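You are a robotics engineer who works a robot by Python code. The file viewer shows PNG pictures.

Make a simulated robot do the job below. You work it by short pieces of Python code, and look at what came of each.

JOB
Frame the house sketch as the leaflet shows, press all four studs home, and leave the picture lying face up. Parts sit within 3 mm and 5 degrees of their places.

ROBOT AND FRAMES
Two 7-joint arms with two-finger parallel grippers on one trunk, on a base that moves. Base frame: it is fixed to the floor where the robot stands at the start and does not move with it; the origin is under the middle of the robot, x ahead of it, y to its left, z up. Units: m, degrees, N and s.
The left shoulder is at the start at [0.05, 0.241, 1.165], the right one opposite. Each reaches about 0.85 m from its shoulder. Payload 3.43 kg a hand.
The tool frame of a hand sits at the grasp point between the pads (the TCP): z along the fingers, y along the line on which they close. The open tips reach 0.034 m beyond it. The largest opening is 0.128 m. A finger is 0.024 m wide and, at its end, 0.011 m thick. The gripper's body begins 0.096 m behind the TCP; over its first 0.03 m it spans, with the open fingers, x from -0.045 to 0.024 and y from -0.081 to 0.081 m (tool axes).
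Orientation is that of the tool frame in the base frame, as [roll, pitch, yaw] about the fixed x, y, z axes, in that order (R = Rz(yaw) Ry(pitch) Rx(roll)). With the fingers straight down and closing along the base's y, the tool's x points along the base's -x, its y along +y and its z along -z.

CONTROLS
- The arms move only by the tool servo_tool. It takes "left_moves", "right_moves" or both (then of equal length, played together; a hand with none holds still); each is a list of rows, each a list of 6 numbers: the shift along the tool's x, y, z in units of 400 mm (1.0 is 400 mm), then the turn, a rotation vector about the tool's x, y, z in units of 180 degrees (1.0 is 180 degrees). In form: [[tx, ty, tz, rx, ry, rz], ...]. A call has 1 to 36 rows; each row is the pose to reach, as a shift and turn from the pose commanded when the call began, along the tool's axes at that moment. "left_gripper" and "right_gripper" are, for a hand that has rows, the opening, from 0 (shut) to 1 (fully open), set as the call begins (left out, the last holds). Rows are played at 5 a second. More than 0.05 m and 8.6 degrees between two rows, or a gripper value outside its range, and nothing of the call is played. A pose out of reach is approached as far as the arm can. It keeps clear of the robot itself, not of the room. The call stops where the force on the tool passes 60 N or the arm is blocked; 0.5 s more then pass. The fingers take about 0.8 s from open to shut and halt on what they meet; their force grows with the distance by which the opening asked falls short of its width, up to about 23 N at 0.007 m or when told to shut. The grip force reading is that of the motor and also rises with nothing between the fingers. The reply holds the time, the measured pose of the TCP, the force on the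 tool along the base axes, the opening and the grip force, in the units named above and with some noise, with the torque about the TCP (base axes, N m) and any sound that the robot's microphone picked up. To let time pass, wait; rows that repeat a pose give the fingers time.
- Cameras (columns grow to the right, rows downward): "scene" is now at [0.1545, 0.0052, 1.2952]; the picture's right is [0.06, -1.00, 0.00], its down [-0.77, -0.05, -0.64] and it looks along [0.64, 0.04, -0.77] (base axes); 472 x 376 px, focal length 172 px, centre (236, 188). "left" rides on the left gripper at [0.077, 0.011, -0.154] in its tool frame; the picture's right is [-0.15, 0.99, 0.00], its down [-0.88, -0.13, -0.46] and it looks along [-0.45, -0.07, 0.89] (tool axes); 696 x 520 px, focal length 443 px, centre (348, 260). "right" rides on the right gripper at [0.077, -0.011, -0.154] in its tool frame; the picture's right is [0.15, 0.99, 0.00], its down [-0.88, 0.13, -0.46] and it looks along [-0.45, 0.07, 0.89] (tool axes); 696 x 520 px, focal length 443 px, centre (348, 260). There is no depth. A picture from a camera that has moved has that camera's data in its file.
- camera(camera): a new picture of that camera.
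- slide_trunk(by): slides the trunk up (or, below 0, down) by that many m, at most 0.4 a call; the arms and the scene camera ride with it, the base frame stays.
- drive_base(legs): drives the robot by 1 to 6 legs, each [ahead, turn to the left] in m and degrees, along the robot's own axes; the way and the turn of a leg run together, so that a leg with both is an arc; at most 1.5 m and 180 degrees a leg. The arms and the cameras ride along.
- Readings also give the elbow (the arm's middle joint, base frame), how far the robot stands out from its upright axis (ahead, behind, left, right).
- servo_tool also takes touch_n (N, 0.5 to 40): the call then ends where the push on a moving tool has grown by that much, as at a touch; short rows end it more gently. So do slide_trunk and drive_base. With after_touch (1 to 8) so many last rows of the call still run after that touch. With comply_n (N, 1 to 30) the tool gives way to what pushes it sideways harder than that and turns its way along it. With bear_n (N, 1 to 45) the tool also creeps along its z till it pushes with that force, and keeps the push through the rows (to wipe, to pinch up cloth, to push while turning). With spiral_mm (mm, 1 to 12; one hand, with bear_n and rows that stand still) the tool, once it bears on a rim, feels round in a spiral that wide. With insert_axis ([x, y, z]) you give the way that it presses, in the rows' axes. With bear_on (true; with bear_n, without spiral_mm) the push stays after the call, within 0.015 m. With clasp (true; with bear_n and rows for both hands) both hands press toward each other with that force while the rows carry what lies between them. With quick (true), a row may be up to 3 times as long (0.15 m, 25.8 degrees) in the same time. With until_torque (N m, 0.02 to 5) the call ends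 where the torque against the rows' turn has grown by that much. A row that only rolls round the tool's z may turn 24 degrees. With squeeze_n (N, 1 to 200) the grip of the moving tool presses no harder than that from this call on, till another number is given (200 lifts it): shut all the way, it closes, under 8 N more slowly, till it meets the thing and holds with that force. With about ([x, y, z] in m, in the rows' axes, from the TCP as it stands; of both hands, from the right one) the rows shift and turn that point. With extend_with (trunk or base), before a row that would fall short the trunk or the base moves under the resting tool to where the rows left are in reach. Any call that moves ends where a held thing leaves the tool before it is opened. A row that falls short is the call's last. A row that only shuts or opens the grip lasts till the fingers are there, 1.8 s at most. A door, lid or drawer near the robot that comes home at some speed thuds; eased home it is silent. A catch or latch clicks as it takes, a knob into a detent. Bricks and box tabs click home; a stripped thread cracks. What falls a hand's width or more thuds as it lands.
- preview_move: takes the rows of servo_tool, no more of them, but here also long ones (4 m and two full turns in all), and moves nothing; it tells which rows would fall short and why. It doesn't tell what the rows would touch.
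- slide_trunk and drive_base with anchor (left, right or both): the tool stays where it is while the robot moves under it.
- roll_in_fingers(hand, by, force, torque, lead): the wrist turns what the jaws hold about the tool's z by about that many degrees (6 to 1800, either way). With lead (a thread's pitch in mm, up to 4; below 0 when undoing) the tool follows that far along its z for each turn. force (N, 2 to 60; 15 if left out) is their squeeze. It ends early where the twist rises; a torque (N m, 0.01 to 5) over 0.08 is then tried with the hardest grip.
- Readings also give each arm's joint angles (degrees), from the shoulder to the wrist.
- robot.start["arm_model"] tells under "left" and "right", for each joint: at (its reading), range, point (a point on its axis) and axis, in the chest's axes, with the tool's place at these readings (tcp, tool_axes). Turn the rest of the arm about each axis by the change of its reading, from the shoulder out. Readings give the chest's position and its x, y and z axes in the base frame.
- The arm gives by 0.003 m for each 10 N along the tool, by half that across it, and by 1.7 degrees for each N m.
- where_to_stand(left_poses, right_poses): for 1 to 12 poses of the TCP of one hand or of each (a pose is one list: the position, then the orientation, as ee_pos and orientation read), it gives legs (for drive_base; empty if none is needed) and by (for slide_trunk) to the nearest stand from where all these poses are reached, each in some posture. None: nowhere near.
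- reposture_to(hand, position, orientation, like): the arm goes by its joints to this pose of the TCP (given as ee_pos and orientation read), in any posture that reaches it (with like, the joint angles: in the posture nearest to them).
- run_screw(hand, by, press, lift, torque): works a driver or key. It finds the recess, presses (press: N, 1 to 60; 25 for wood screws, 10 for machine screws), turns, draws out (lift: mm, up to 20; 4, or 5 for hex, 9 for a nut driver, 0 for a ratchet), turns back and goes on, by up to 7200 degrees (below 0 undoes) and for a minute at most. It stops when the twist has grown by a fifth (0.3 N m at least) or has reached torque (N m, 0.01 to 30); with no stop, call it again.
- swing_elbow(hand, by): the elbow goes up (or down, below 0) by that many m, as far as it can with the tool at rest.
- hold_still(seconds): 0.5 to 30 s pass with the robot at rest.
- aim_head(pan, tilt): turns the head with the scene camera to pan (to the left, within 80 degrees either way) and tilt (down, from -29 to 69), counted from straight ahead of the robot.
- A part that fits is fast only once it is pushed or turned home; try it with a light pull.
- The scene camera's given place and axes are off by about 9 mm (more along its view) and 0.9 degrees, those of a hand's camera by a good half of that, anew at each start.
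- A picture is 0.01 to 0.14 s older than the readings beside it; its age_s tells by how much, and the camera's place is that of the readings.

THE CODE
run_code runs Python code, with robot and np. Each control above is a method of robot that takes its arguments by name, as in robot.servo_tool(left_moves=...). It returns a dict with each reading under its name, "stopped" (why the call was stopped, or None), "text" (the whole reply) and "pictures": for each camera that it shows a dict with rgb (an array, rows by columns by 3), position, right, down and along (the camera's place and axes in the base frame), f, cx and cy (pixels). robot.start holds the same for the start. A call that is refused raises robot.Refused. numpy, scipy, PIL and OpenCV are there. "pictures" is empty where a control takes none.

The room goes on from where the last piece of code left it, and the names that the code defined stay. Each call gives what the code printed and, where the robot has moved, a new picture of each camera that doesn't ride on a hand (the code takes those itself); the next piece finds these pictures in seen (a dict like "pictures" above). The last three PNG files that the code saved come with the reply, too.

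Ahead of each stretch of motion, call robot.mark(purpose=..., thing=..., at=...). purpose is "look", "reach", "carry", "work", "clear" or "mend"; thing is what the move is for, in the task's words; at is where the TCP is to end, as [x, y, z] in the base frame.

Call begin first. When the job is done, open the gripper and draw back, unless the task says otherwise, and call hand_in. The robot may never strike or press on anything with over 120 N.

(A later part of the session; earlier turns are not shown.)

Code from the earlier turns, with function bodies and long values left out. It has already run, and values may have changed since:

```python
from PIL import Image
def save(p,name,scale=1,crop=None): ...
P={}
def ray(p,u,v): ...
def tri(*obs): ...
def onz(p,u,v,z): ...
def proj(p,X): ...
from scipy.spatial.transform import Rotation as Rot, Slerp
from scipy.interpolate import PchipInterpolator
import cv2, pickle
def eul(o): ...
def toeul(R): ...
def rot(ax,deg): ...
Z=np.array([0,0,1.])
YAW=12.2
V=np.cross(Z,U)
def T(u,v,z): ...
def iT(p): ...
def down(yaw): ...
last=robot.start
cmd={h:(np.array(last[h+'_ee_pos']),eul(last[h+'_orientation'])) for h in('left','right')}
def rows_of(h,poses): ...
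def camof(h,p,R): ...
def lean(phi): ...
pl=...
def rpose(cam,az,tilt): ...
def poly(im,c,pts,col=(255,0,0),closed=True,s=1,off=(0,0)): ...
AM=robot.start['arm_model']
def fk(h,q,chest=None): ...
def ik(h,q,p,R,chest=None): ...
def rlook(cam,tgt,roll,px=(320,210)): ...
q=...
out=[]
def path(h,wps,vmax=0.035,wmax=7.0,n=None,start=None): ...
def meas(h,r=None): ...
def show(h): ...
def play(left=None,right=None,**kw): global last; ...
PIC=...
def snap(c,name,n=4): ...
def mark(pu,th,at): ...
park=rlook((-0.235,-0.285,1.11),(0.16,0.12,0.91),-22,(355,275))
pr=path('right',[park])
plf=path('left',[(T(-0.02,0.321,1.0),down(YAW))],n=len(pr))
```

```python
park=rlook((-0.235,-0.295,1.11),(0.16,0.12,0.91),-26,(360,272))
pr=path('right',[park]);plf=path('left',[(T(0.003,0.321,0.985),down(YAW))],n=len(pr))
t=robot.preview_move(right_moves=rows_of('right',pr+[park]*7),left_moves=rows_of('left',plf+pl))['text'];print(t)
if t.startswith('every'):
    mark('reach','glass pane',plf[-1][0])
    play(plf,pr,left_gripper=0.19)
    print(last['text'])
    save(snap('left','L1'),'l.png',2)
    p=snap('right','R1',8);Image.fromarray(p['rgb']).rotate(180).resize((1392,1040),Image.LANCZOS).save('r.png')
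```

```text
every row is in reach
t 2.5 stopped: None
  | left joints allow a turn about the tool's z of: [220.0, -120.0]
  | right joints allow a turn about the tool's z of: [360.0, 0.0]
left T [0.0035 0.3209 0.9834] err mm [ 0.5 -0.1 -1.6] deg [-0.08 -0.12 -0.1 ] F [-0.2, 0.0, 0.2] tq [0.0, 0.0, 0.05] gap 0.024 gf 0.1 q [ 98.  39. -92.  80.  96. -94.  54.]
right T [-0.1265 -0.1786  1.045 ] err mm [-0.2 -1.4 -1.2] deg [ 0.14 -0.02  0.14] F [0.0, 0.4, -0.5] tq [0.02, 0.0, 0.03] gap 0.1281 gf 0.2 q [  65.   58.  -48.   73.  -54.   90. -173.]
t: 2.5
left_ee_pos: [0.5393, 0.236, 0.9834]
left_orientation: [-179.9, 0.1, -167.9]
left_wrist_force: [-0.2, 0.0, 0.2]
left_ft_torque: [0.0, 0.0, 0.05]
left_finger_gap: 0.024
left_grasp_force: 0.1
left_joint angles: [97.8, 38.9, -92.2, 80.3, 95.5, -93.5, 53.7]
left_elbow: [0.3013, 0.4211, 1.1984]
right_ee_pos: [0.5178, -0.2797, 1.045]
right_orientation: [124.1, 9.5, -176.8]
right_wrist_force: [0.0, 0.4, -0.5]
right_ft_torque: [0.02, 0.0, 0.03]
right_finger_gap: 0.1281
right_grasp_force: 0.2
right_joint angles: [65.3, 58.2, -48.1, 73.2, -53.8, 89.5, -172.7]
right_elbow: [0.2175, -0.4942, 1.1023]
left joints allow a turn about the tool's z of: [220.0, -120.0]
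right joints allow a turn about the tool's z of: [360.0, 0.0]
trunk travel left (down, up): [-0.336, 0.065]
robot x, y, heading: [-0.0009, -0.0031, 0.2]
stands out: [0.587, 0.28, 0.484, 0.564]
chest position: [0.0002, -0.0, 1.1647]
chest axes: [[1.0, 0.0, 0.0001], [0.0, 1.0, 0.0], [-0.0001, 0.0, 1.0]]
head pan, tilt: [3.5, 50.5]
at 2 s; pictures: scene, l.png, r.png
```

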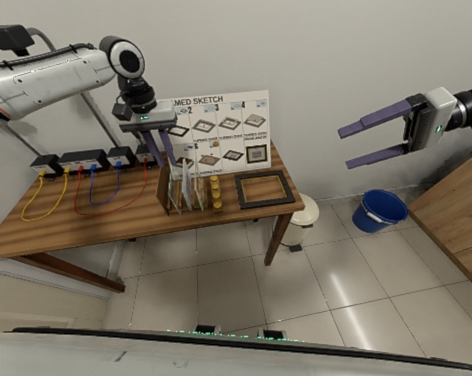

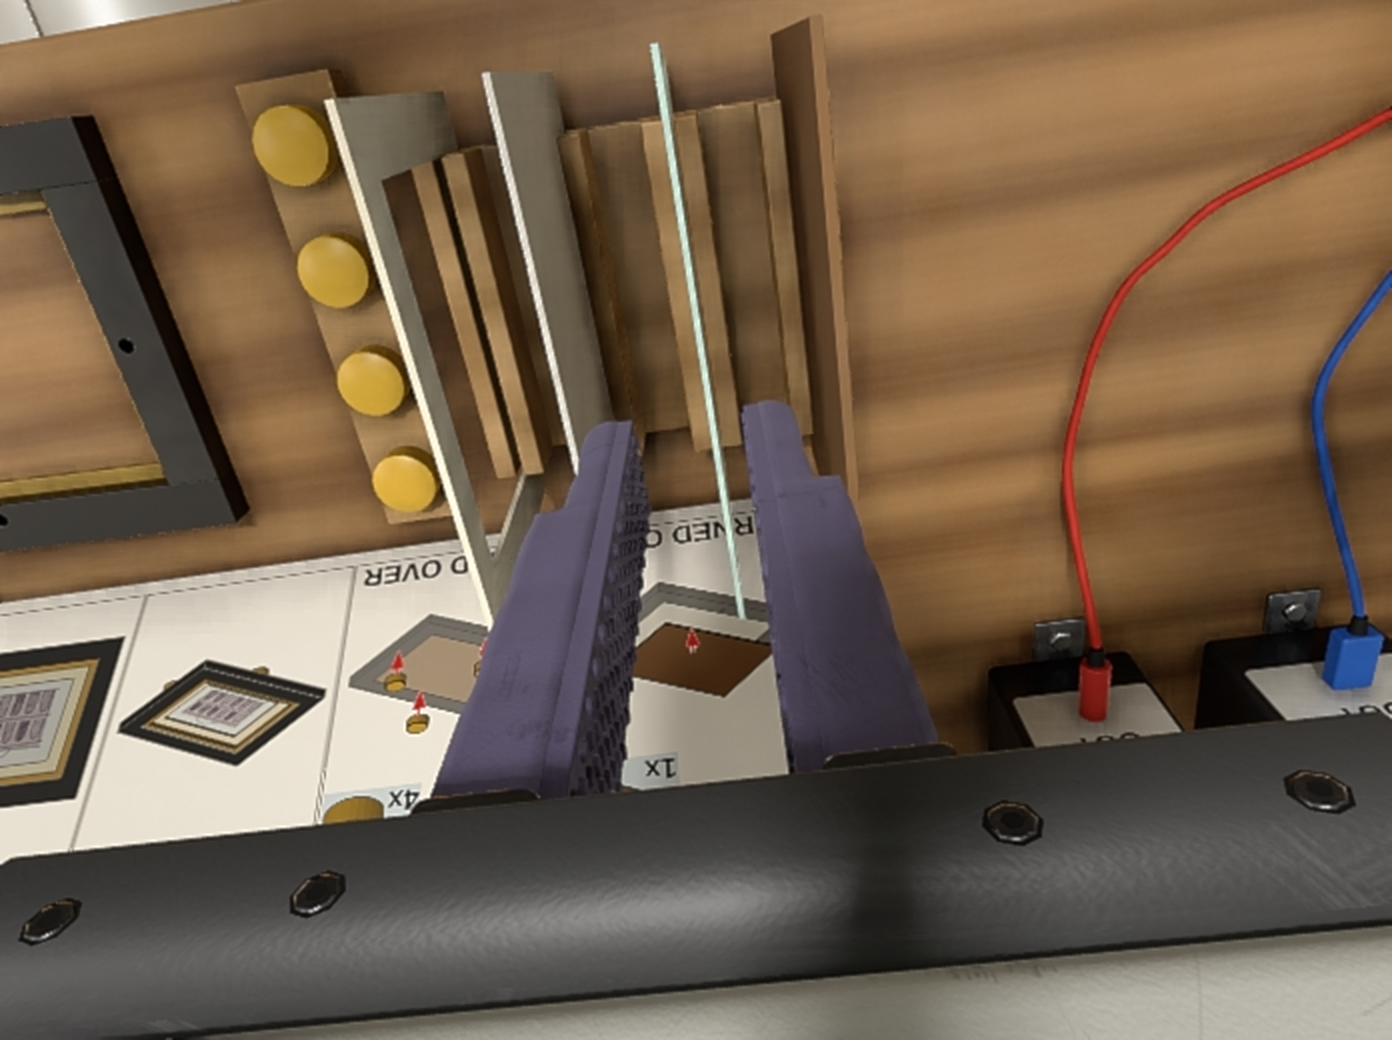

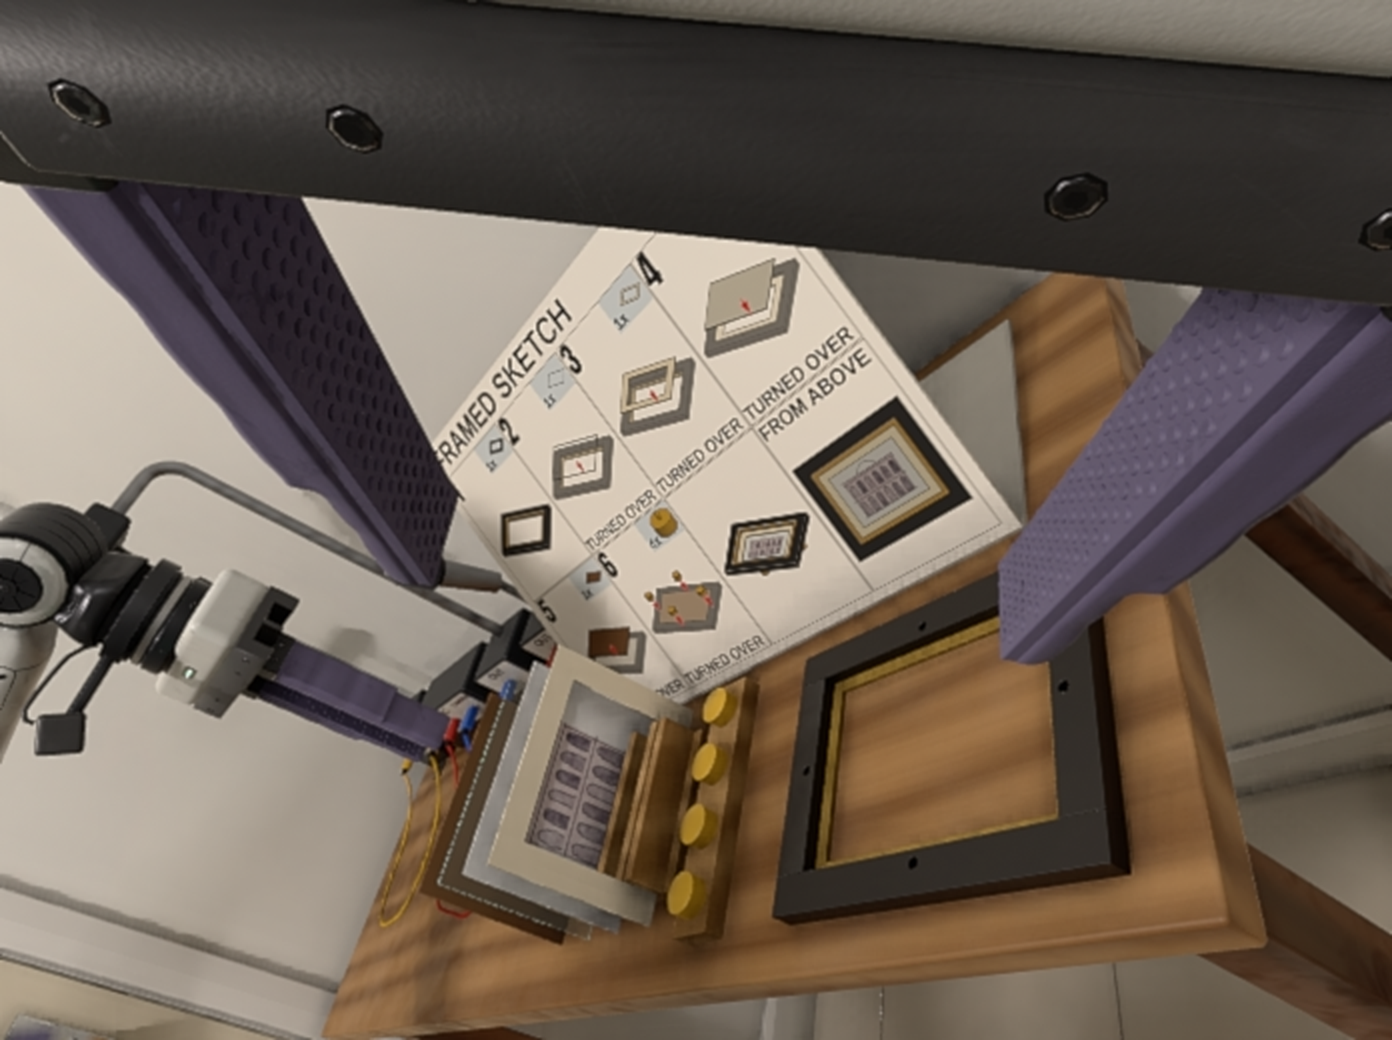

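```python
def rect(p,o,ex,ey,w,h,res):
    xs,ys=np.meshgrid((np.arange(int(w/res))+.5)*res,(np.arange(int(h/res))+.5)*res)
    X=o+xs[...,None]*ex+ys[...,None]*ey
    q=proj(p,X.reshape(-1,3)).reshape(xs.shape+(2,)).astype(np.float32)-0.5
    return cv2.remap(p['rgb'],q[...,0],q[...,1],cv2.INTER_CUBIC)
ey=T(.11,0,.775)-T(.205,0,1.04);ey/=np.linalg.norm(ey)
Image.fromarray(rect(PIC['R1'],T(.21,.37,1.055),-V,ey,0.46,0.32,0.00033)).save('a.png')
save(PIC['L1'],'b.png',3,(0,0,460,330))
save(PIC['R1'],'c.png',3,(50,30,510,260))
```

```text
at 2 s; pictures: a.png, b.png, c.png
```

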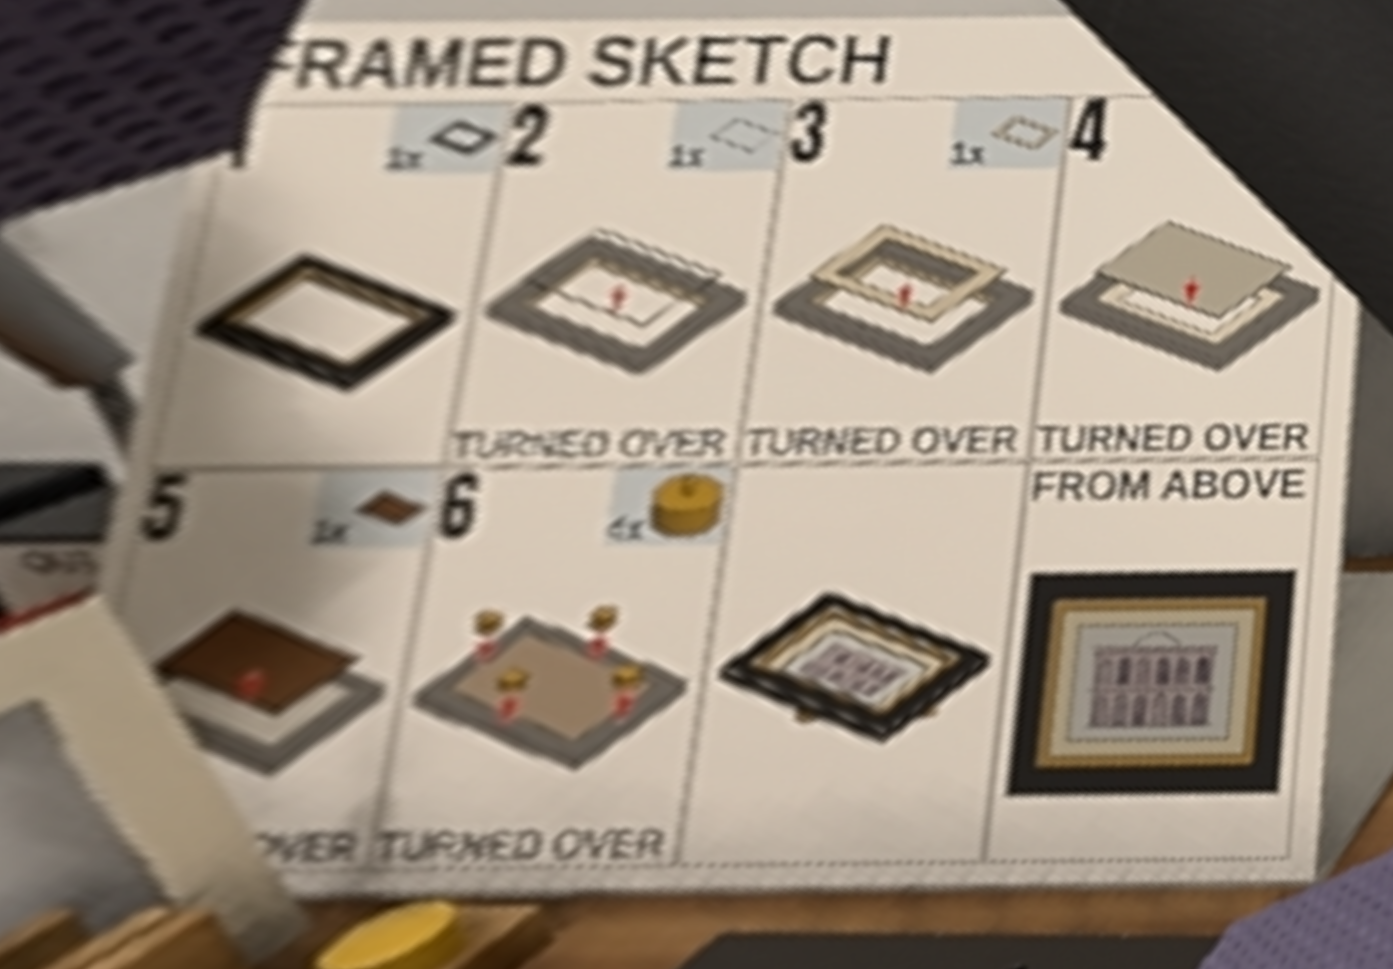

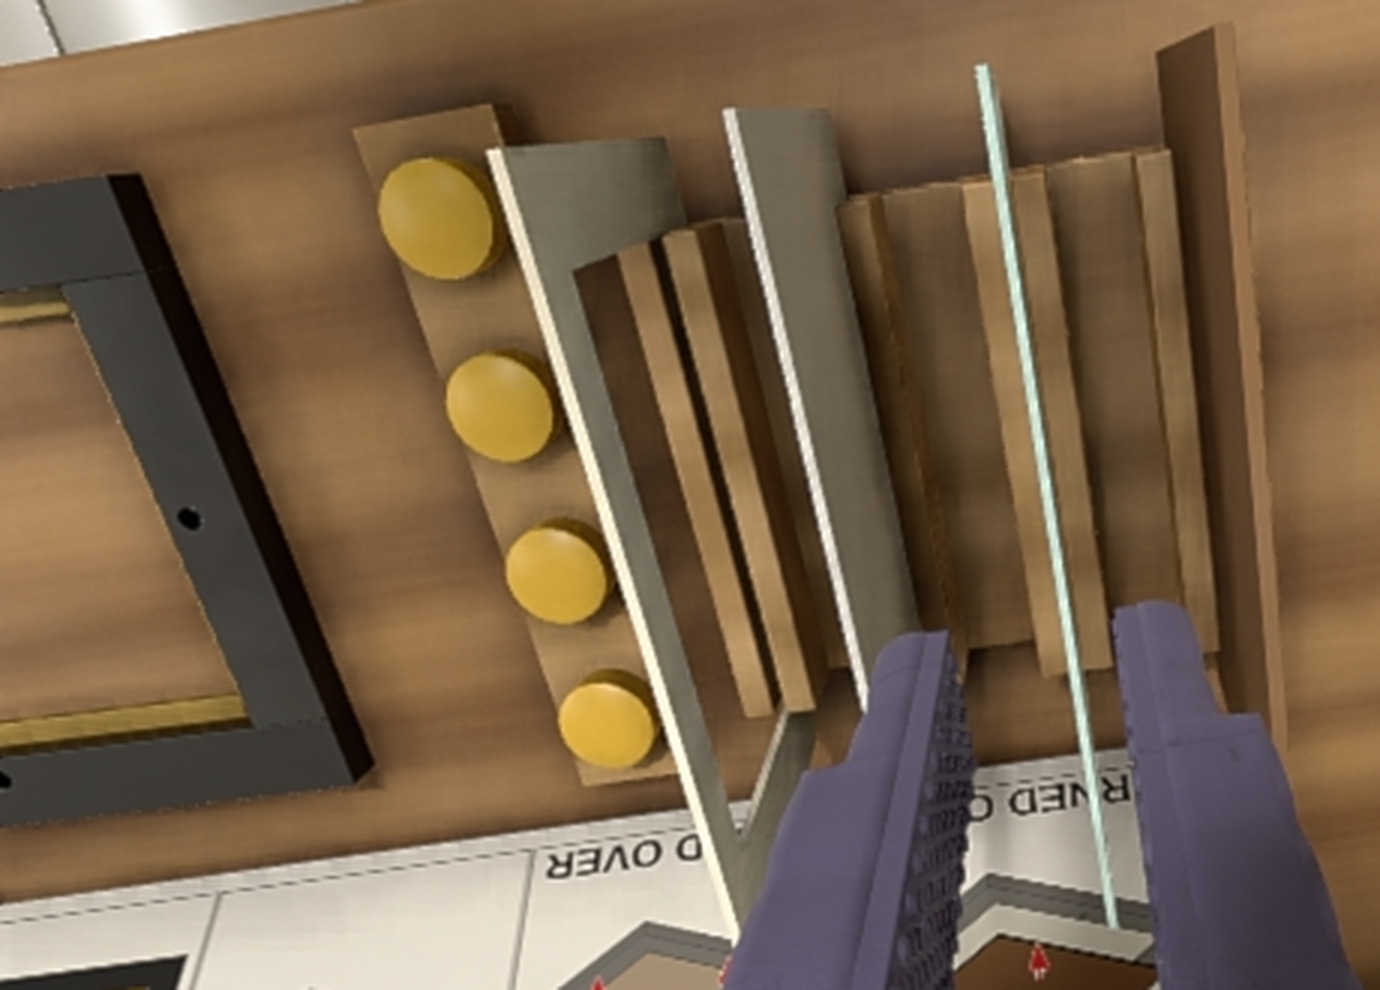

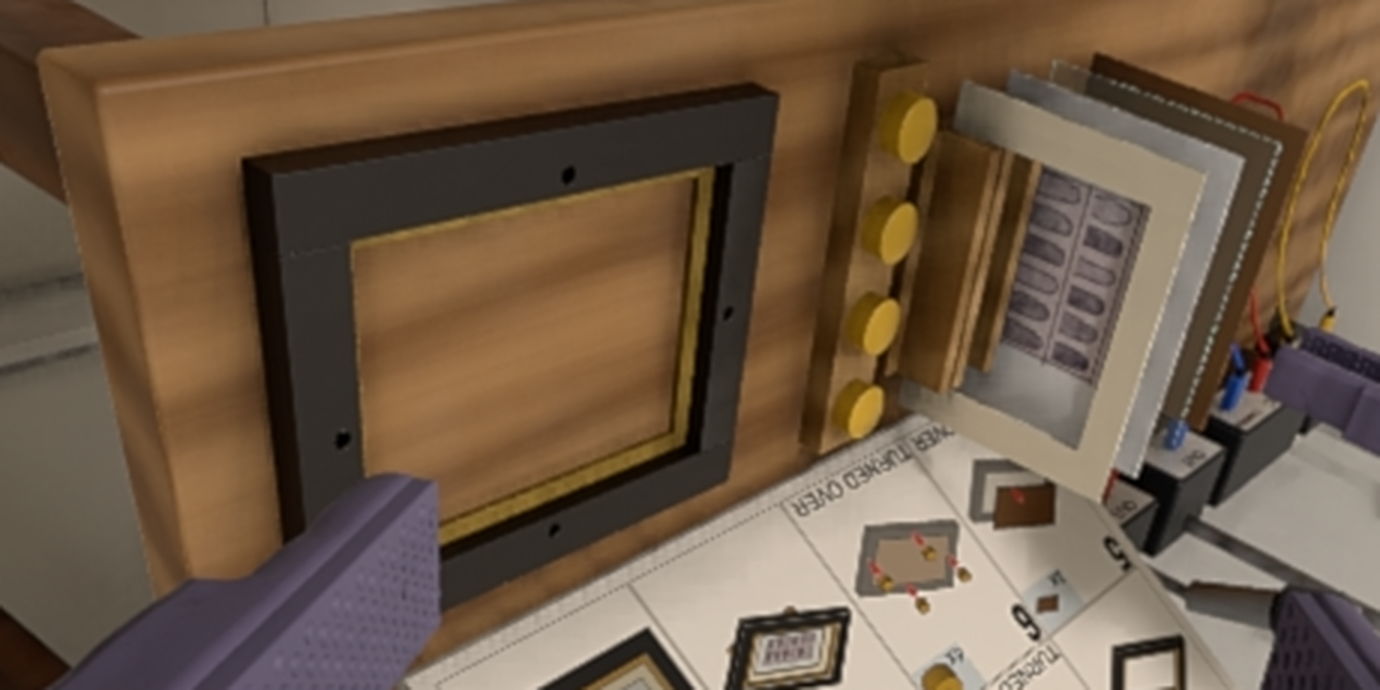

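```python
from scipy.optimize import least_squares
OBS={}
def add(pic,s,off,**pts):
    for k,(u,v) in pts.items(): OBS[(pic,k)]=(off[0]+u/s,off[1]+v/s)
add('L1',3,(0,0),s1=(436,218),s2=(500,407),s3=(556,576),s4=(606,725),hL=(189,518),NL=(108,176),NLb=(138,173),FL=(354,785),iNL=(62,286),iFL=(251,727),matN=(494,151),skN=(730,110),glN=(982,66),bkN=(1224,26),glF=(1114,928),matB=(662,138),skB=(826,110),bkB=(1162,53),hoR=(353,130),hoL=(491,104))
add('R1',3,(50,30),s1=(916,129),s2=(897,232),s3=(880,327),s4=(865,412),hN=(569,175),hL=(728,313),hF=(554,530),hR=(343,439),NL=(778,95),NLb=(752,83),NR=(272,175),NRb=(243,158),FL=(727,481),iNR=(351,242),iNL=(733,163),iFL=(699,452),matN=(1203,173),skN=(1243,158),glN=(1281,145),bkN=(1306,131),matB=(968,80),skB=(1013,70),glB=(1055,62),bkB=(1099,53))
add('R0',4,(260,190),NR=(82,175),NL=(847,128),FL=(815,628),NLb=(836,109),NRb=(84,157),iNR=(172,243),iNL=(759,207),iFL=(746,573),hN=(463,202),hL=(779,400),hF=(479,609),hR=(166,436))
add('R0',4,(500,190),s1=(200,192),matN=(698,335),matB=(381,125),skB=(536,113),glB=(686,98),hoR=(124,102),hoL=(256,95))
add('L0',4,(240,220),s1=(165,340),s2=(230,460),s3=(290,575),matN=(328,492),skN=(494,440),glN=(678,385),bkN=(853,333),matB=(336,228),skB=(474,185),glB=(615,135),bkB=(759,88),hoR=(85,273),hoL=(195,236))
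add('L0',1.5,(0,0),hL=(347,545))
def darkc(p,u,v,r=5):
    for it in range(2):
        x0,y0=int(round(u))-r,int(round(v))-r
        g=p['rgb'][y0:y0+2*r,x0:x0+2*r].astype(float).mean(2);bg=np.median(g)
        w=np.clip(bg*0.85-g,0,None);yy,xx=np.mgrid[:2*r,:2*r]
        w*=((xx+.5+x0-u)**2+(yy+.5+y0-v)**2<r*r)
        u,v=x0+.5+(w*xx).sum()/w.sum(),y0+.5+(w*yy).sum()/w.sum()
    return u,v
for k in OBS:
    if k[1] in('hN','hL','hF','hR'): OBS[k]=darkc(PIC[k[0]],*OBS[k],6 if k[0]=='L1' else 4)
# finger tip corners: (pic, sign, gap, u, v)
FING=[('L1',-1,.024,948/3,632/3),('L1',1,.024,1115/3,610/3),('L0',-1,.1279,309/1.5,338/1.5),('L0',1,.1279,731/1.5,283/1.5),('R0',-1,.128,292/1.5,287/1.5),('R0',1,.128,719/1.5,342/1.5)]
MNT={'left':np.zeros(6),'right':np.zeros(6)};PERR={}
def cal(name,m=None,e=None):
    p=PIC[name];m=MNT[p['hand']] if m is None else m;e=PERR.get(name,np.zeros(6)) if e is None else e
    Rt=p['tool'][1];M=Rot.from_rotvec(Rt@m[3:]+e[3:]).as_matrix()
    return dict(p,position=p['position']+Rt@m[:3]+e[:3],right=M@p['right'],down=M@p['down'],along=M@p['along'])
def BA(extra=None,verbose=True):
    global PT,TIP
    names=sorted({k for _,k in OBS if sum(1 for _,j in OBS if j==k)>1});pics=sorted({p for p,_ in OBS})
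    X0=np.array([tri(*[(PIC[p],*OBS[(p,k)]) for p in pics if (p,k) in OBS])[0] for k in names])
    def unpack(x):
        return {'left':x[:6],'right':x[6:12]},{p:x[15+6*i:21+6*i] for i,p in enumerate(pics)},dict(zip(names,x[15+6*len(pics):].reshape(-1,3))),x[12:15]
    def res(x,rep=False):
        m,e,X,tip=unpack(x);cs={p:cal(p,m[PIC[p]['hand']],e[p]) for p in pics};r=[]
        for (p,k),uv in OBS.items():
            if k in X:
                d=proj(cs[p],X[k])-uv;r+=list(d/(0.25 if k[0]=='h' and k[1]!='o' else 0.45))
                if rep and np.abs(d).max()>0.8: print('  res',p,k,d.round(1))
        for p,s,g,u,v in FING:
            tp,tR=PIC[p]['tool'];d=proj(cal(p,m[PIC[p]['hand']],np.zeros(6)),tp+tR@[tip[0],s*(g/2+tip[1]),tip[2]])-(u,v);r+=list(d/1.2)
            if rep: print('  fing',p,s,d.round(1))
        r+=list((tip-[0.008,0,0.034])/[0.003,0.001,0.0007])
        for h in m: r+=list(m[h][:3]/0.003)+list(m[h][3:]/0.006)
        for p in e: r+=list(e[p][:3]/0.0003)+list(e[p][3:]/0.001)
        if extra: r+=extra(X)
        return np.array(r)
    s=least_squares(res,np.r_[np.zeros(12),0.008,0,0.034,np.zeros(6*len(pics)),X0.ravel()],loss='soft_l1',x_scale=0.001)
    m,e,PT,TIP=unpack(s.x);MNT.update(m);PERR.update(e);res(s.x,verbose)
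    sd=np.sqrt(np.diag(np.linalg.inv(s.jac.T@s.jac)))
    print('cost',s.cost,'tip',TIP)
    for i,h in enumerate(m): print(h,(m[h][:3]*1000).round(1),np.degrees(m[h][3:]).round(2),'sd',(sd[6*i:6*i+3]*1000).round(1))
    S_=sd[15+6*len(pics):].reshape(-1,3)
    for k,s_ in zip(names,S_): print(k,iT(PT[k]),(s_*1000).round(1))
BA()
```

```text
res R1 matB [-1.   0.3]
  res L0 hoR [-0.9  0. ]
  fing L1 -1 [2.3 1.5]
  fing L1 1 [0.4 1.8]
  fing L0 -1 [-1.4 -1.4]
  fing L0 1 [-0.5 -1.7]
  fing R0 -1 [ 0.1 -0.4]
  fing R0 1 [0.  0.5]
cost 26.278783012632736 tip [0.008  0.0003 0.0341]
left [ 0.2 -0.8 -1.2] [-0.07  0.15 -0.56] sd [1.6 0.8 1.4]
right [ 0.6  3.5 -0.3] [-0.39  0.6   0.33] sd [1.6 0.9 1.1]
FL [0.0747 0.1067 0.7928] [1.9 0.9 1.4]
NL [-0.0891  0.1088  0.792 ] [1.7 0.8 1.2]
NLb [-0.0894  0.1087  0.7797] [1.8 0.8 1.2]
NR [-0.0914 -0.0944  0.7917] [1.9 1.  1. ]
NRb [-0.0921 -0.0952  0.7807] [1.9 1.  1. ]
bkB [-0.0802  0.3601  0.7909] [1.7 0.8 2.1]
bkN [-0.0804  0.3604  0.9073] [1.6 0.6 1.9]
glB [-0.0796  0.3209  0.7888] [1.7 0.9 1.7]
glN [-0.0803  0.3233  0.9087] [1.6 0.6 1.6]
hF [0.0589 0.0052 0.7934] [1.9 1.  1.1]
hL [-0.0077  0.0933  0.7934] [1.8 0.8 1.2]
hN [-0.076   0.0066  0.7934] [1.8 0.8 0.9]
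hR [-0.0095 -0.0816  0.7934] [1.9 0.9 0.9]
hoL [-0.0913  0.2046  0.7926] [1.7 0.8 1.4]
hoR [-0.0907  0.1706  0.7917] [1.7 0.8 1.4]
iFL [0.0523 0.0849 0.7935] [1.9 0.9 1.3]
iNL [-0.0676  0.0866  0.7924] [1.8 0.9 1.3]
iNR [-0.0695 -0.0729  0.7921] [1.9 1.  1. ]
matB [-0.079   0.2411  0.7897] [1.7 0.8 1.6]
matN [-0.0793  0.2455  0.9081] [1.6 0.6 1.3]
s1 [-0.0697  0.1881  0.8036] [1.7 0.7 1.3]
s2 [-0.0259  0.1887  0.8031] [1.7 0.8 1.4]
s3 [0.0183 0.1892 0.8033] [1.8 0.8 1.5]
s4 [0.0618 0.19   0.8037] [1.8 0.9 1.5]
skB [-0.0793  0.2809  0.7901] [1.7 0.8 1.6]
skN [-0.0798  0.2835  0.908 ] [1.6 0.6 1.5]
at 2 s; pictures: none, as the robot has not moved
```

```python
Hh=np.array([PT[k] for k in('hN','hL','hF','hR')])
d1=Hh[2]-Hh[0];d2=Hh[1]-Hh[3]
print(np.degrees(np.arctan2(d1[1],d1[0])),np.degrees(np.arctan2(d2[1],d2[0]))-90,np.linalg.norm(d1),np.linalg.norm(d2))
YAW=11.6;U=np.array([np.cos(np.radians(YAW)),np.sin(np.radians(YAW)),0]);V=np.cross(Z,U)
C=Hh.mean(0)*[1,1,0];print(C)
for k in PT: print(k,iT(PT[k]))
c=cal('L1')
print('glass',iT(onz(c,982/3,66/3,0.908)),iT(onz(c,1114/3,928/3,0.908)))
print('thick',[np.linalg.norm(onz(c,a/3,v/3,0.908)-onz(c,b/3,v/3,0.908)).round(4) for a,b,v in[(975,989,66),(723,737,110),(486,502,151),(1214,1234,26)]])
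c=cal('R1')
for nm,a,b in[('mat',(1203,173),(1101,502)),('sk',(1243,158),(1137,477))]: print(nm,iT(onz(c,50+a[0]/3,30+a[1]/3,0.908)),iT(onz(c,50+b[0]/3,30+b[1]/3,0.908)))
def tiles(name,pts,fn,r=20,s=10,lines=(),cols=3):
    c=cal(name) if PIC[name]['hand']!='scene' else PIC[name];out=[]
    for X in pts:
        u,v=proj(c,X) if len(X)==3 else X
        x0,y0=int(u)-r,int(v)-r
        im=np.array(Image.fromarray(c['rgb']).crop((x0,y0,x0+2*r,y0+2*r)).resize((2*r*s,2*r*s),Image.BICUBIC))
        for l in lines: poly(im,c,l[0],l[1],True,s,(x0,y0))
        cv2.drawMarker(im,(int((u-x0)*s),int((v-y0)*s)),(255,0,0),cv2.MARKER_CROSS,9,1)
        cv2.putText(im,f'{x0},{y0}',(3,14),0,0.5,(255,255,0),1);out.append(im)
    while len(out)%cols: out.append(out[0]*0)
    Image.fromarray(np.vstack([np.hstack(out[i:i+cols]) for i in range(0,len(out),cols)])).save(fn)
ZT=0.793
def box(a,b,z): return [T(a,b,z),T(a,-b,z),T(-a,-b,z),T(-a,b,z)]
im=np.hstack([rect(cal(n),T(.1,.12,ZT),-V,-U,0.24,0.2,0.00035) for n in('R0','R1')])
for o in (0,int(0.24/0.00035)):
    for a,b in[(.06,.08),(.082,.102)]:
        cv2.rectangle(im,(o+round((.12-b)/.00035-.5),round((.1-a)/.00035-.5)),(o+round((.12+b)/.00035-.5),round((.1+a)/.00035-.5)),(0,255,0),1)
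Image.fromarray(im).save('a.png')
tiles('R1',[T(.06,.08,ZT),T(-.06,.08,ZT),T(-.082,-.102,ZT),PT['s1'],PT['s4'],meas('left')[0]-0.02*Z],'b.png',r=22)
```

```text
11.56982837262462 11.586466315660743 0.13490038099084575 0.17488344913858908
[ 0.5941 -0.0745  0.    ]
FL [0.0823 0.1017 0.7928]
NL [-0.0816  0.1021  0.792 ]
NLb [-0.0819  0.102   0.7797]
NR [-0.0818 -0.1011  0.7917]
NRb [-0.0825 -0.1019  0.7807]
bkB [-0.0753  0.3535  0.7909]
bkN [-0.0756  0.3537  0.9073]
glB [-0.0743  0.3142  0.7888]
glN [-0.075   0.3167  0.9087]
hF [ 0.0675 -0.      0.7934]
hL [0.     0.0874 0.7934]
hN [-0.0674  0.0001  0.7934]
hR [-0.     -0.0875  0.7934]
hoL [-0.0848  0.1978  0.7926]
hoR [-0.0839  0.1638  0.7917]
iFL [0.0601 0.0797 0.7935]
iNL [-0.0598  0.0801  0.7924]
iNR [-0.0601 -0.0794  0.7921]
matB [-0.0728  0.2345  0.7897]
matN [-0.0732  0.2389  0.9081]
s1 [-0.063   0.1816  0.8036]
s2 [-0.0192  0.1827  0.8031]
s3 [0.0249 0.1836 0.8033]
s4 [0.0685 0.1848 0.8037]
skB [-0.0736  0.2743  0.7901]
skN [-0.0741  0.2769  0.908 ]
glass [-0.075   0.3166  0.908 ] [0.0839 0.3202 0.908 ]
thick [np.float64(0.0021), np.float64(0.0022), np.float64(0.0025), np.float64(0.003)]
mat [-0.0735  0.237   0.908 ] [0.0884 0.2473 0.908 ]
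sk [-0.074   0.2773  0.908 ] [0.0878 0.2855 0.908 ]
at 2 s; pictures: a.png, b.png
```

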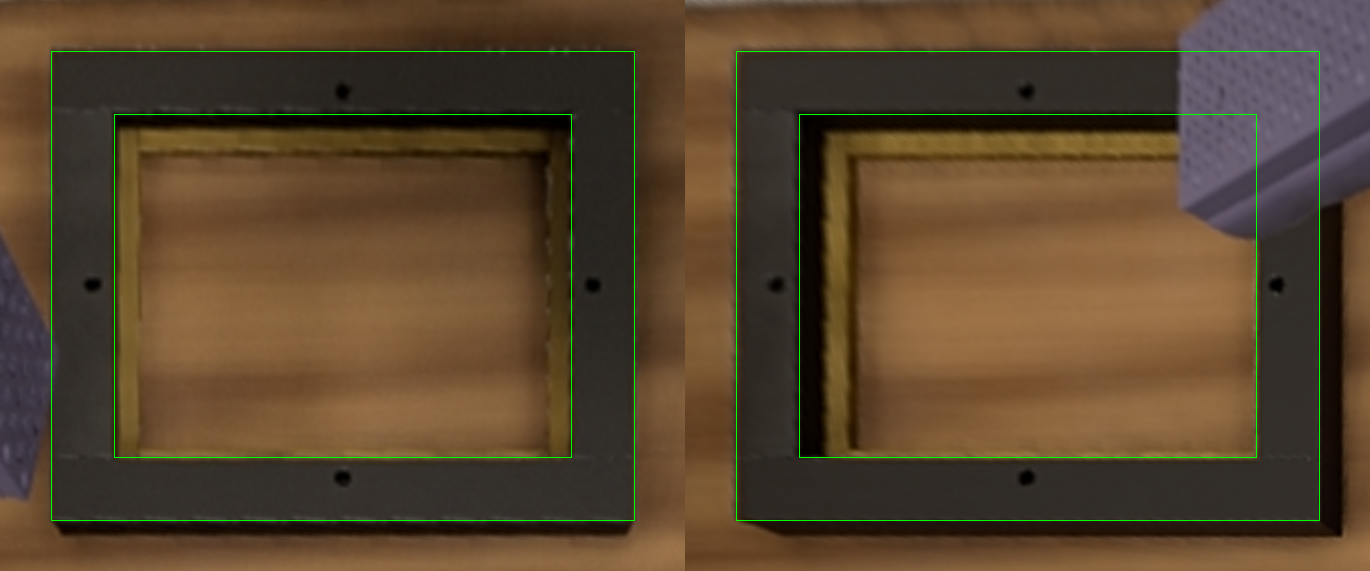

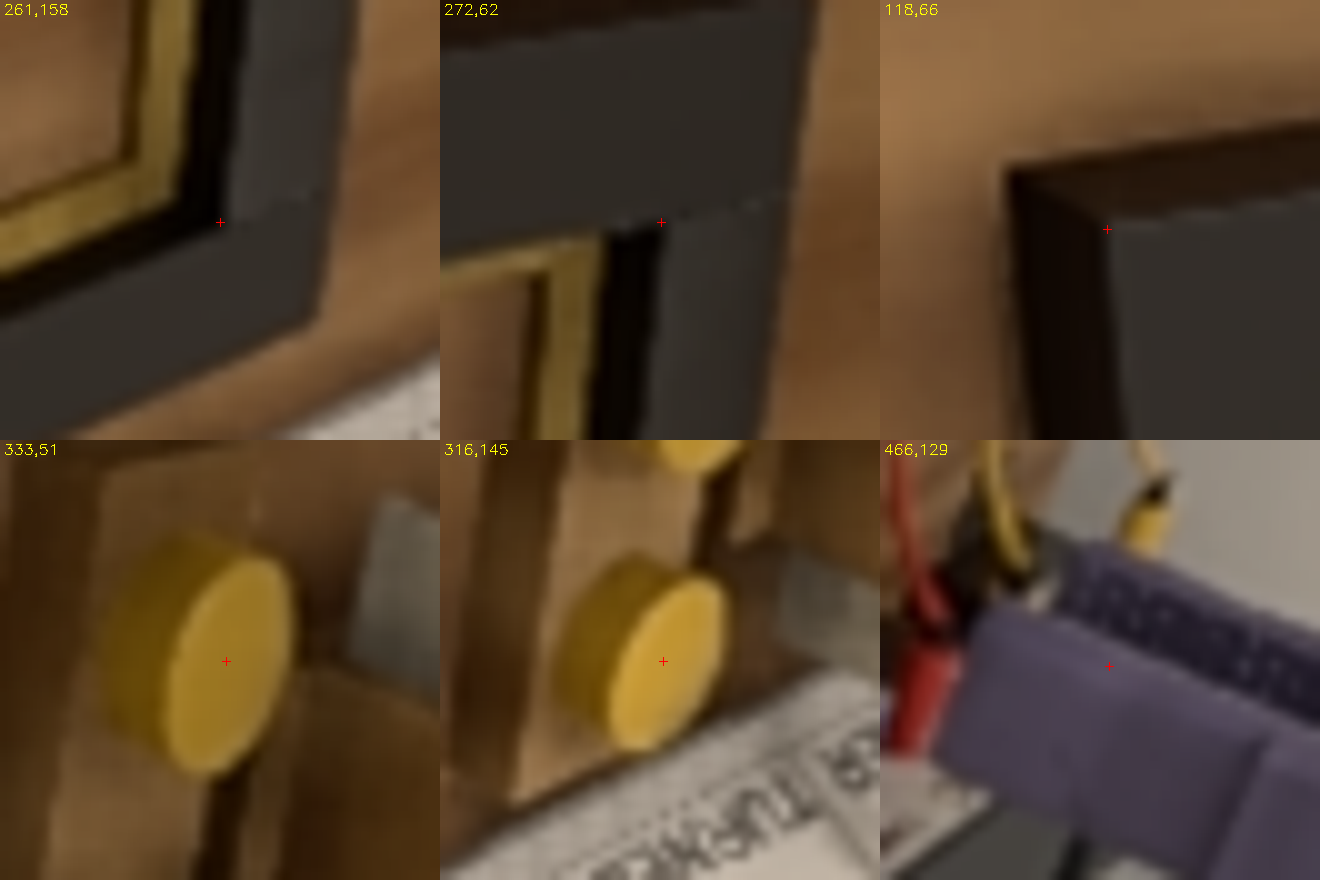

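```python
RY=12.9
g=(T(0.0043,0.3166,0.9235),down(RY))
mark('reach','glass pane',g[0])
play(path('left',[(g[0]+0.03*Z,g[1]),g],vmax=0.02))
snap('left','L2')
play([g],left_gripper=0.0)
GR=meas('left')
save(snap('left','L3'),'l.png',2)
save(PIC['L2'],'a.png',2)
```

```text
t 3.9 stopped: None
  | left joints allow a turn about the tool's z of: [220.0, -110.0]
left T [0.0075 0.3173 0.9227] err mm [ 3.2  0.7 -0.8] deg [-0.13 -0.34 -0.2 ] F [1.1, -0.8, -0.8] tq [-0.01, 0.0, 0.01] gap 0.024 gf 0.1 q [ 92.  40. -93.  82.  91. -87.  55.]
t 4.6 stopped: None
  | left joints allow a turn about the tool's z of: [220.0, -110.0]
left T [0.0075 0.3173 0.9227] err mm [ 3.2  0.7 -0.8] deg [-0.13 -0.34  0.3 ] F [0.3, 0.1, 0.4] tq [0.02, -0.02, 0.0] gap 0.001 gf 22.5 q [ 92.  40. -93.  82.  91. -87.  56.]
at 5 s; pictures: scene, l.png, a.png
```

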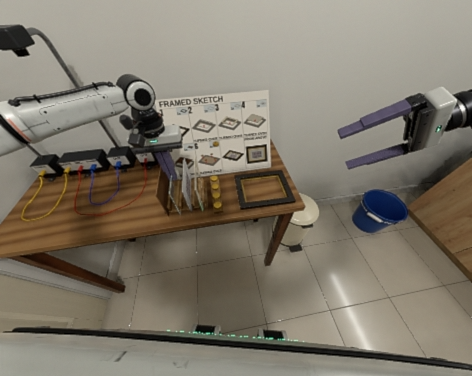

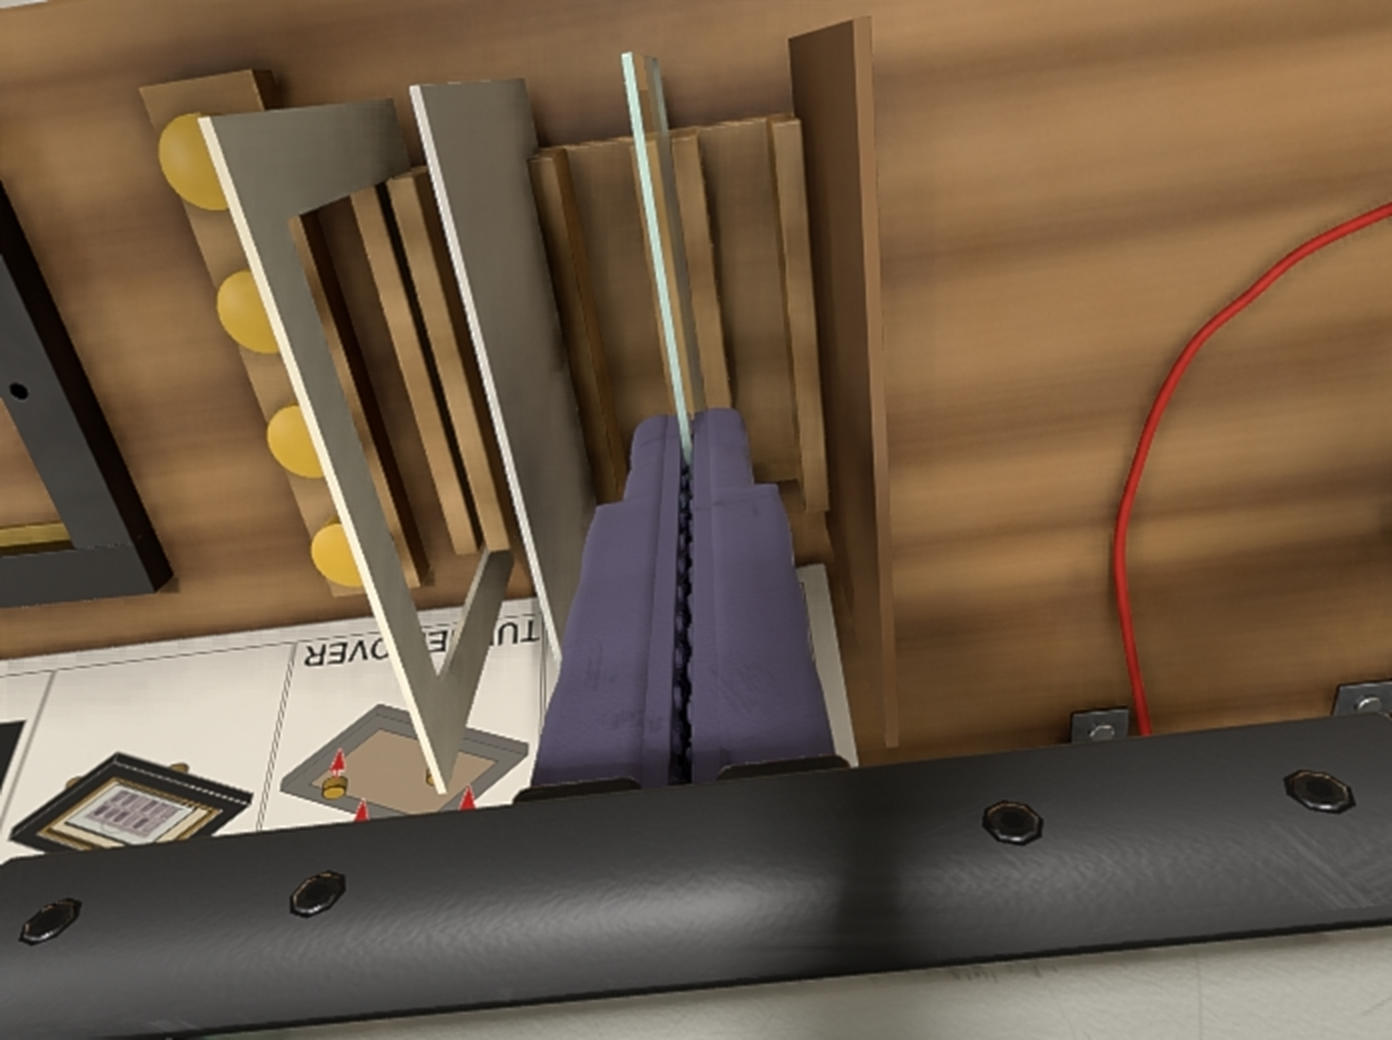

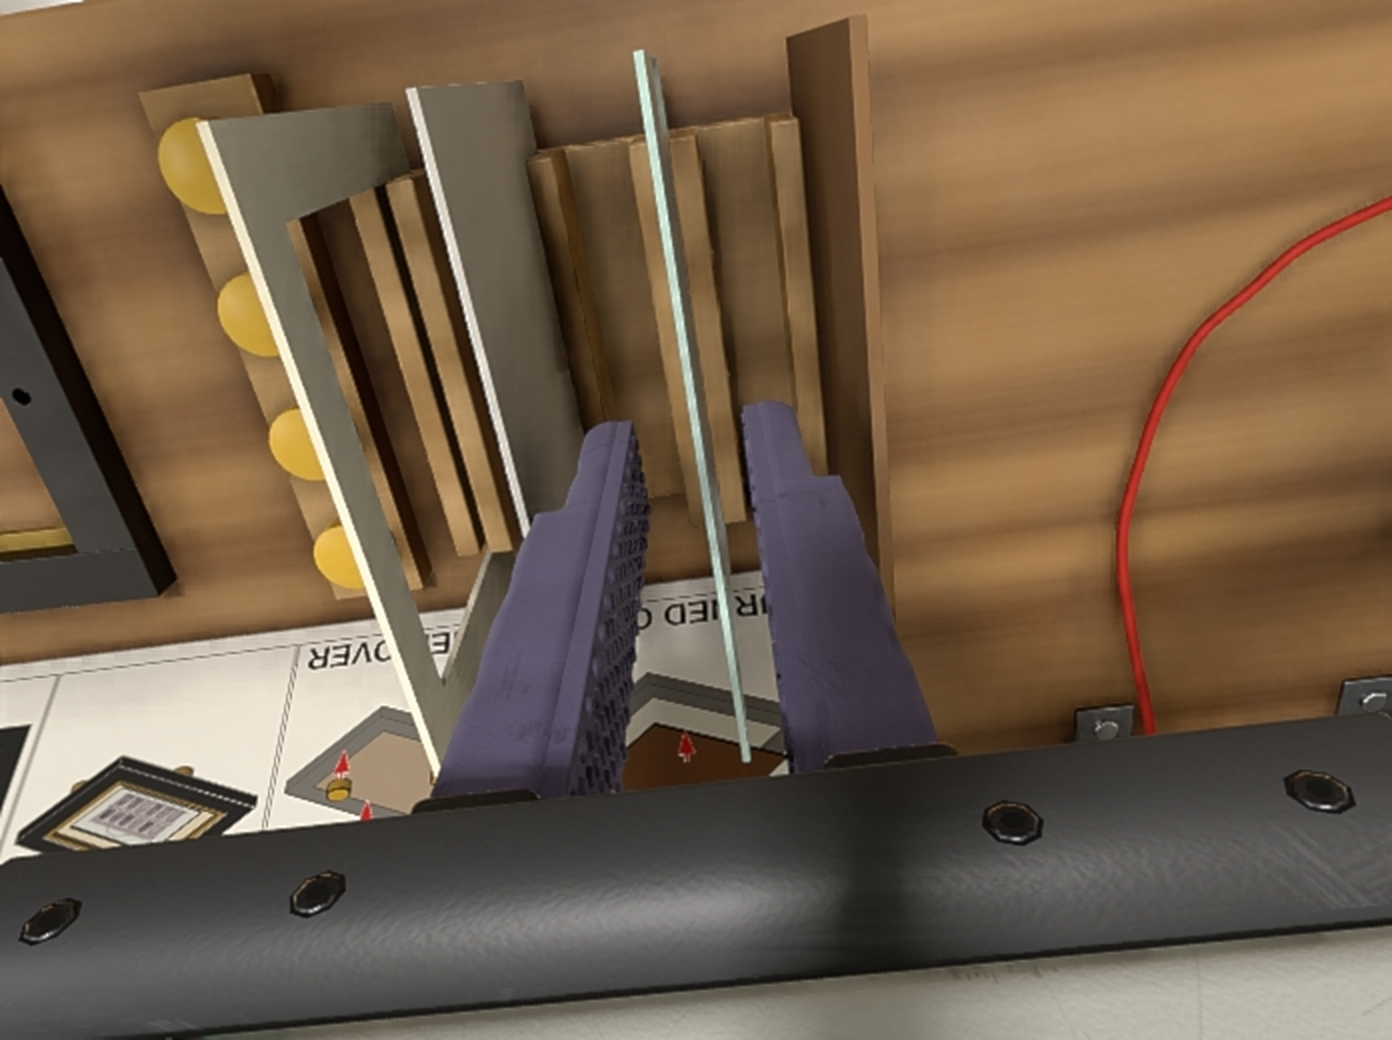

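```python
print(last['text'])
add('L2',2,(0,0),hL=(21,396),FL=(160,594),iFL=(75,553),glN=(640,51),glF=(746,761),matN=(203,122),skN=(412,89),bkN=(856,16),matB=(389,103),skB=(519,81),bkB=(790,38),hoR=(140,94),hoL=(249,73))
add('L3',2,(0,0),hL=(18,391),FL=(156,591),iFL=(70,549),matN=(205,118),skN=(416,86),bkN=(863,17),matB=(391,99),skB=(522,79),bkB=(793,39),hoR=(140,89),hoL=(251,70))
for n in('L2','L3'): OBS[(n,'hL')]=darkc(PIC[n],*OBS[(n,'hL')],7)
def ex(X):
    zs=np.array([X[k][2] for k in('hN','hL','hF','hR','NL','NR','FL','iNL','iNR','iFL')]);z2=np.array([X[k][2] for k in('glN','glF','matN','skN','bkN')])
    return list((zs-zs.mean())/0.0002)+list((z2-z2.mean())/0.0003)
BA(ex)
c=cal('L3');zt=PT['glN'][2]
print('matF',iT(onz(c,443/2,794/2,zt)),'bkF',iT(onz(c,892/2,746/2,zt)),'gl len',np.linalg.norm(PT['glN']-PT['glF']))
def intool(X,tool): return tool[1].T@(X-tool[0])
print(intool(onz(c,628/2,53/2,zt),GR),intool(onz(c,657/2,58/2,zt-0.118),GR))
tiles('L3',[(320,30),(221,396),(446,372)],'a.png',r=22)
```

```text
t: 4.6
left_ee_pos: [0.5376, 0.2379, 0.9227]
left_orientation: [-179.8, 0.3, -166.8]
left_wrist_force: [0.3, 0.1, 0.4]
left_mean force: [0.02, 0.13, -0.05]
left_ft_torque: [0.02, -0.02, 0.0]
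left_finger_gap: 0.001
left_grasp_force: 22.5
left_joint angles: [91.5, 39.9, -93.4, 82.3, 91.4, -87.4, 55.5]
left_elbow: [0.3009, 0.4235, 1.1698]
right_ee_pos: [0.5178, -0.2794, 1.045]
right_orientation: [124.3, 9.5, -176.8]
right_wrist_force: [0.3, 1.1, -0.3]
right_mean force: [-0.03, -0.16, 0.2]
right_ft_torque: [-0.01, 0.01, -0.02]
right_finger_gap: 0.1281
right_grasp_force: 0.2
right_joint angles: [65.4, 58.3, -48.3, 73.4, -53.8, 89.5, -172.6]
right_elbow: [0.2134, -0.4975, 1.1033]
left joints allow a turn about the tool's z of: [220.0, -110.0]
trunk travel left (down, up): [-0.336, 0.065]
robot x, y, heading: [-0.0009, -0.0031, 0.2]
stands out: [0.584, 0.28, 0.489, 0.564]
chest position: [0.0003, -0.0, 1.1647]
chest axes: [[1.0, 0.0, 0.0], [0.0, 1.0, 0.0], [0.0, 0.0, 1.0]]
head pan, tilt: [3.5, 50.5]
  res R1 bkN [1.4 0.2]
  res R1 matB [-1.1  0.3]
  res R0 iNL [0.8 0.5]
  res R0 iFL [-1.   0.4]
  res R0 hoR [-0.1  0.9]
  res L0 hoR [-0.9  0.3]
  res L2 FL [-0.6  0.9]
  res L3 iFL [ 1.  -0.3]
  fing L1 -1 [1.8 2. ]
  fing L1 1 [0.6 2.1]
  fing L0 -1 [-1.3 -0.7]
  fing L0 1 [-1.1 -1.6]
  fing R0 -1 [ 0.  -0.5]
  fing R0 1 [0.  0.1]
cost 53.78524079075248 tip [0.0081 0.0006 0.034 ]
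left [ 0.9 -0.9 -2.2] [-0.18  0.14 -0.45] sd [1.6 0.7 1.1]
right [ 0.8  3.6 -1. ] [-0.37  0.62  0.4 ] sd [1.7 0.7 1.1]
FL [0.0822 0.1022 0.7924] [1.9 0.7 0.8]
NL [-0.0816  0.1024  0.7924] [1.7 0.8 0.8]
NLb [-0.0819  0.1022  0.7793] [1.7 0.7 0.9]
NR [-0.0825 -0.1018  0.7925] [1.8 0.8 0.8]
NRb [-0.0826 -0.1021  0.7802] [1.9 0.8 1. ]
bkB [-0.0751  0.3541  0.7907] [1.6 0.7 1.5]
bkN [-0.0756  0.3542  0.9082] [1.6 0.6 1. ]
glB [-0.0741  0.3149  0.7885] [1.7 0.8 1.2]
glF [0.0847 0.3204 0.9083] [1.7 0.7 1. ]
glN [-0.0749  0.3172  0.9084] [1.6 0.5 1. ]
hF [0.0679 0.     0.7926] [1.9 0.7 0.8]
hL [0.0003 0.0875 0.7927] [1.8 0.7 0.8]
hN [-0.0673  0.0002  0.7926] [1.8 0.6 0.8]
hR [ 0.0002 -0.0876  0.7926] [1.9 0.7 0.8]
hoL [-0.0848  0.1982  0.7925] [1.7 0.6 1. ]
hoR [-0.0837  0.1641  0.7915] [1.7 0.7 1. ]
iFL [0.0605 0.0791 0.7927] [1.8 0.8 0.8]
iNL [-0.0598  0.0805  0.7925] [1.8 0.7 0.8]
iNR [-0.0606 -0.0798  0.7925] [1.8 0.8 0.8]
matB [-0.0727  0.2351  0.7892] [1.7 0.7 1.1]
matN [-0.0731  0.2391  0.9082] [1.6 0.5 0.9]
s1 [-0.0629  0.1819  0.8033] [1.7 0.6 1. ]
s2 [-0.019   0.1829  0.8028] [1.7 0.7 1. ]
s3 [0.0253 0.1838 0.803 ] [1.8 0.7 1.1]
s4 [0.069  0.185  0.8033] [1.8 0.8 1.1]
skB [-0.0736  0.2748  0.7899] [1.6 0.6 1.1]
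skN [-0.0739  0.2772  0.9082] [1.6 0.5 1. ]
matF [0.0868 0.2424 0.9084] bkF [0.0837 0.3574 0.9084] gl len 0.15958656694662232
[ 0.0824 -0.0006  0.0139] [0.0829 0.0001 0.1319]
at 5 s; pictures: a.png
```

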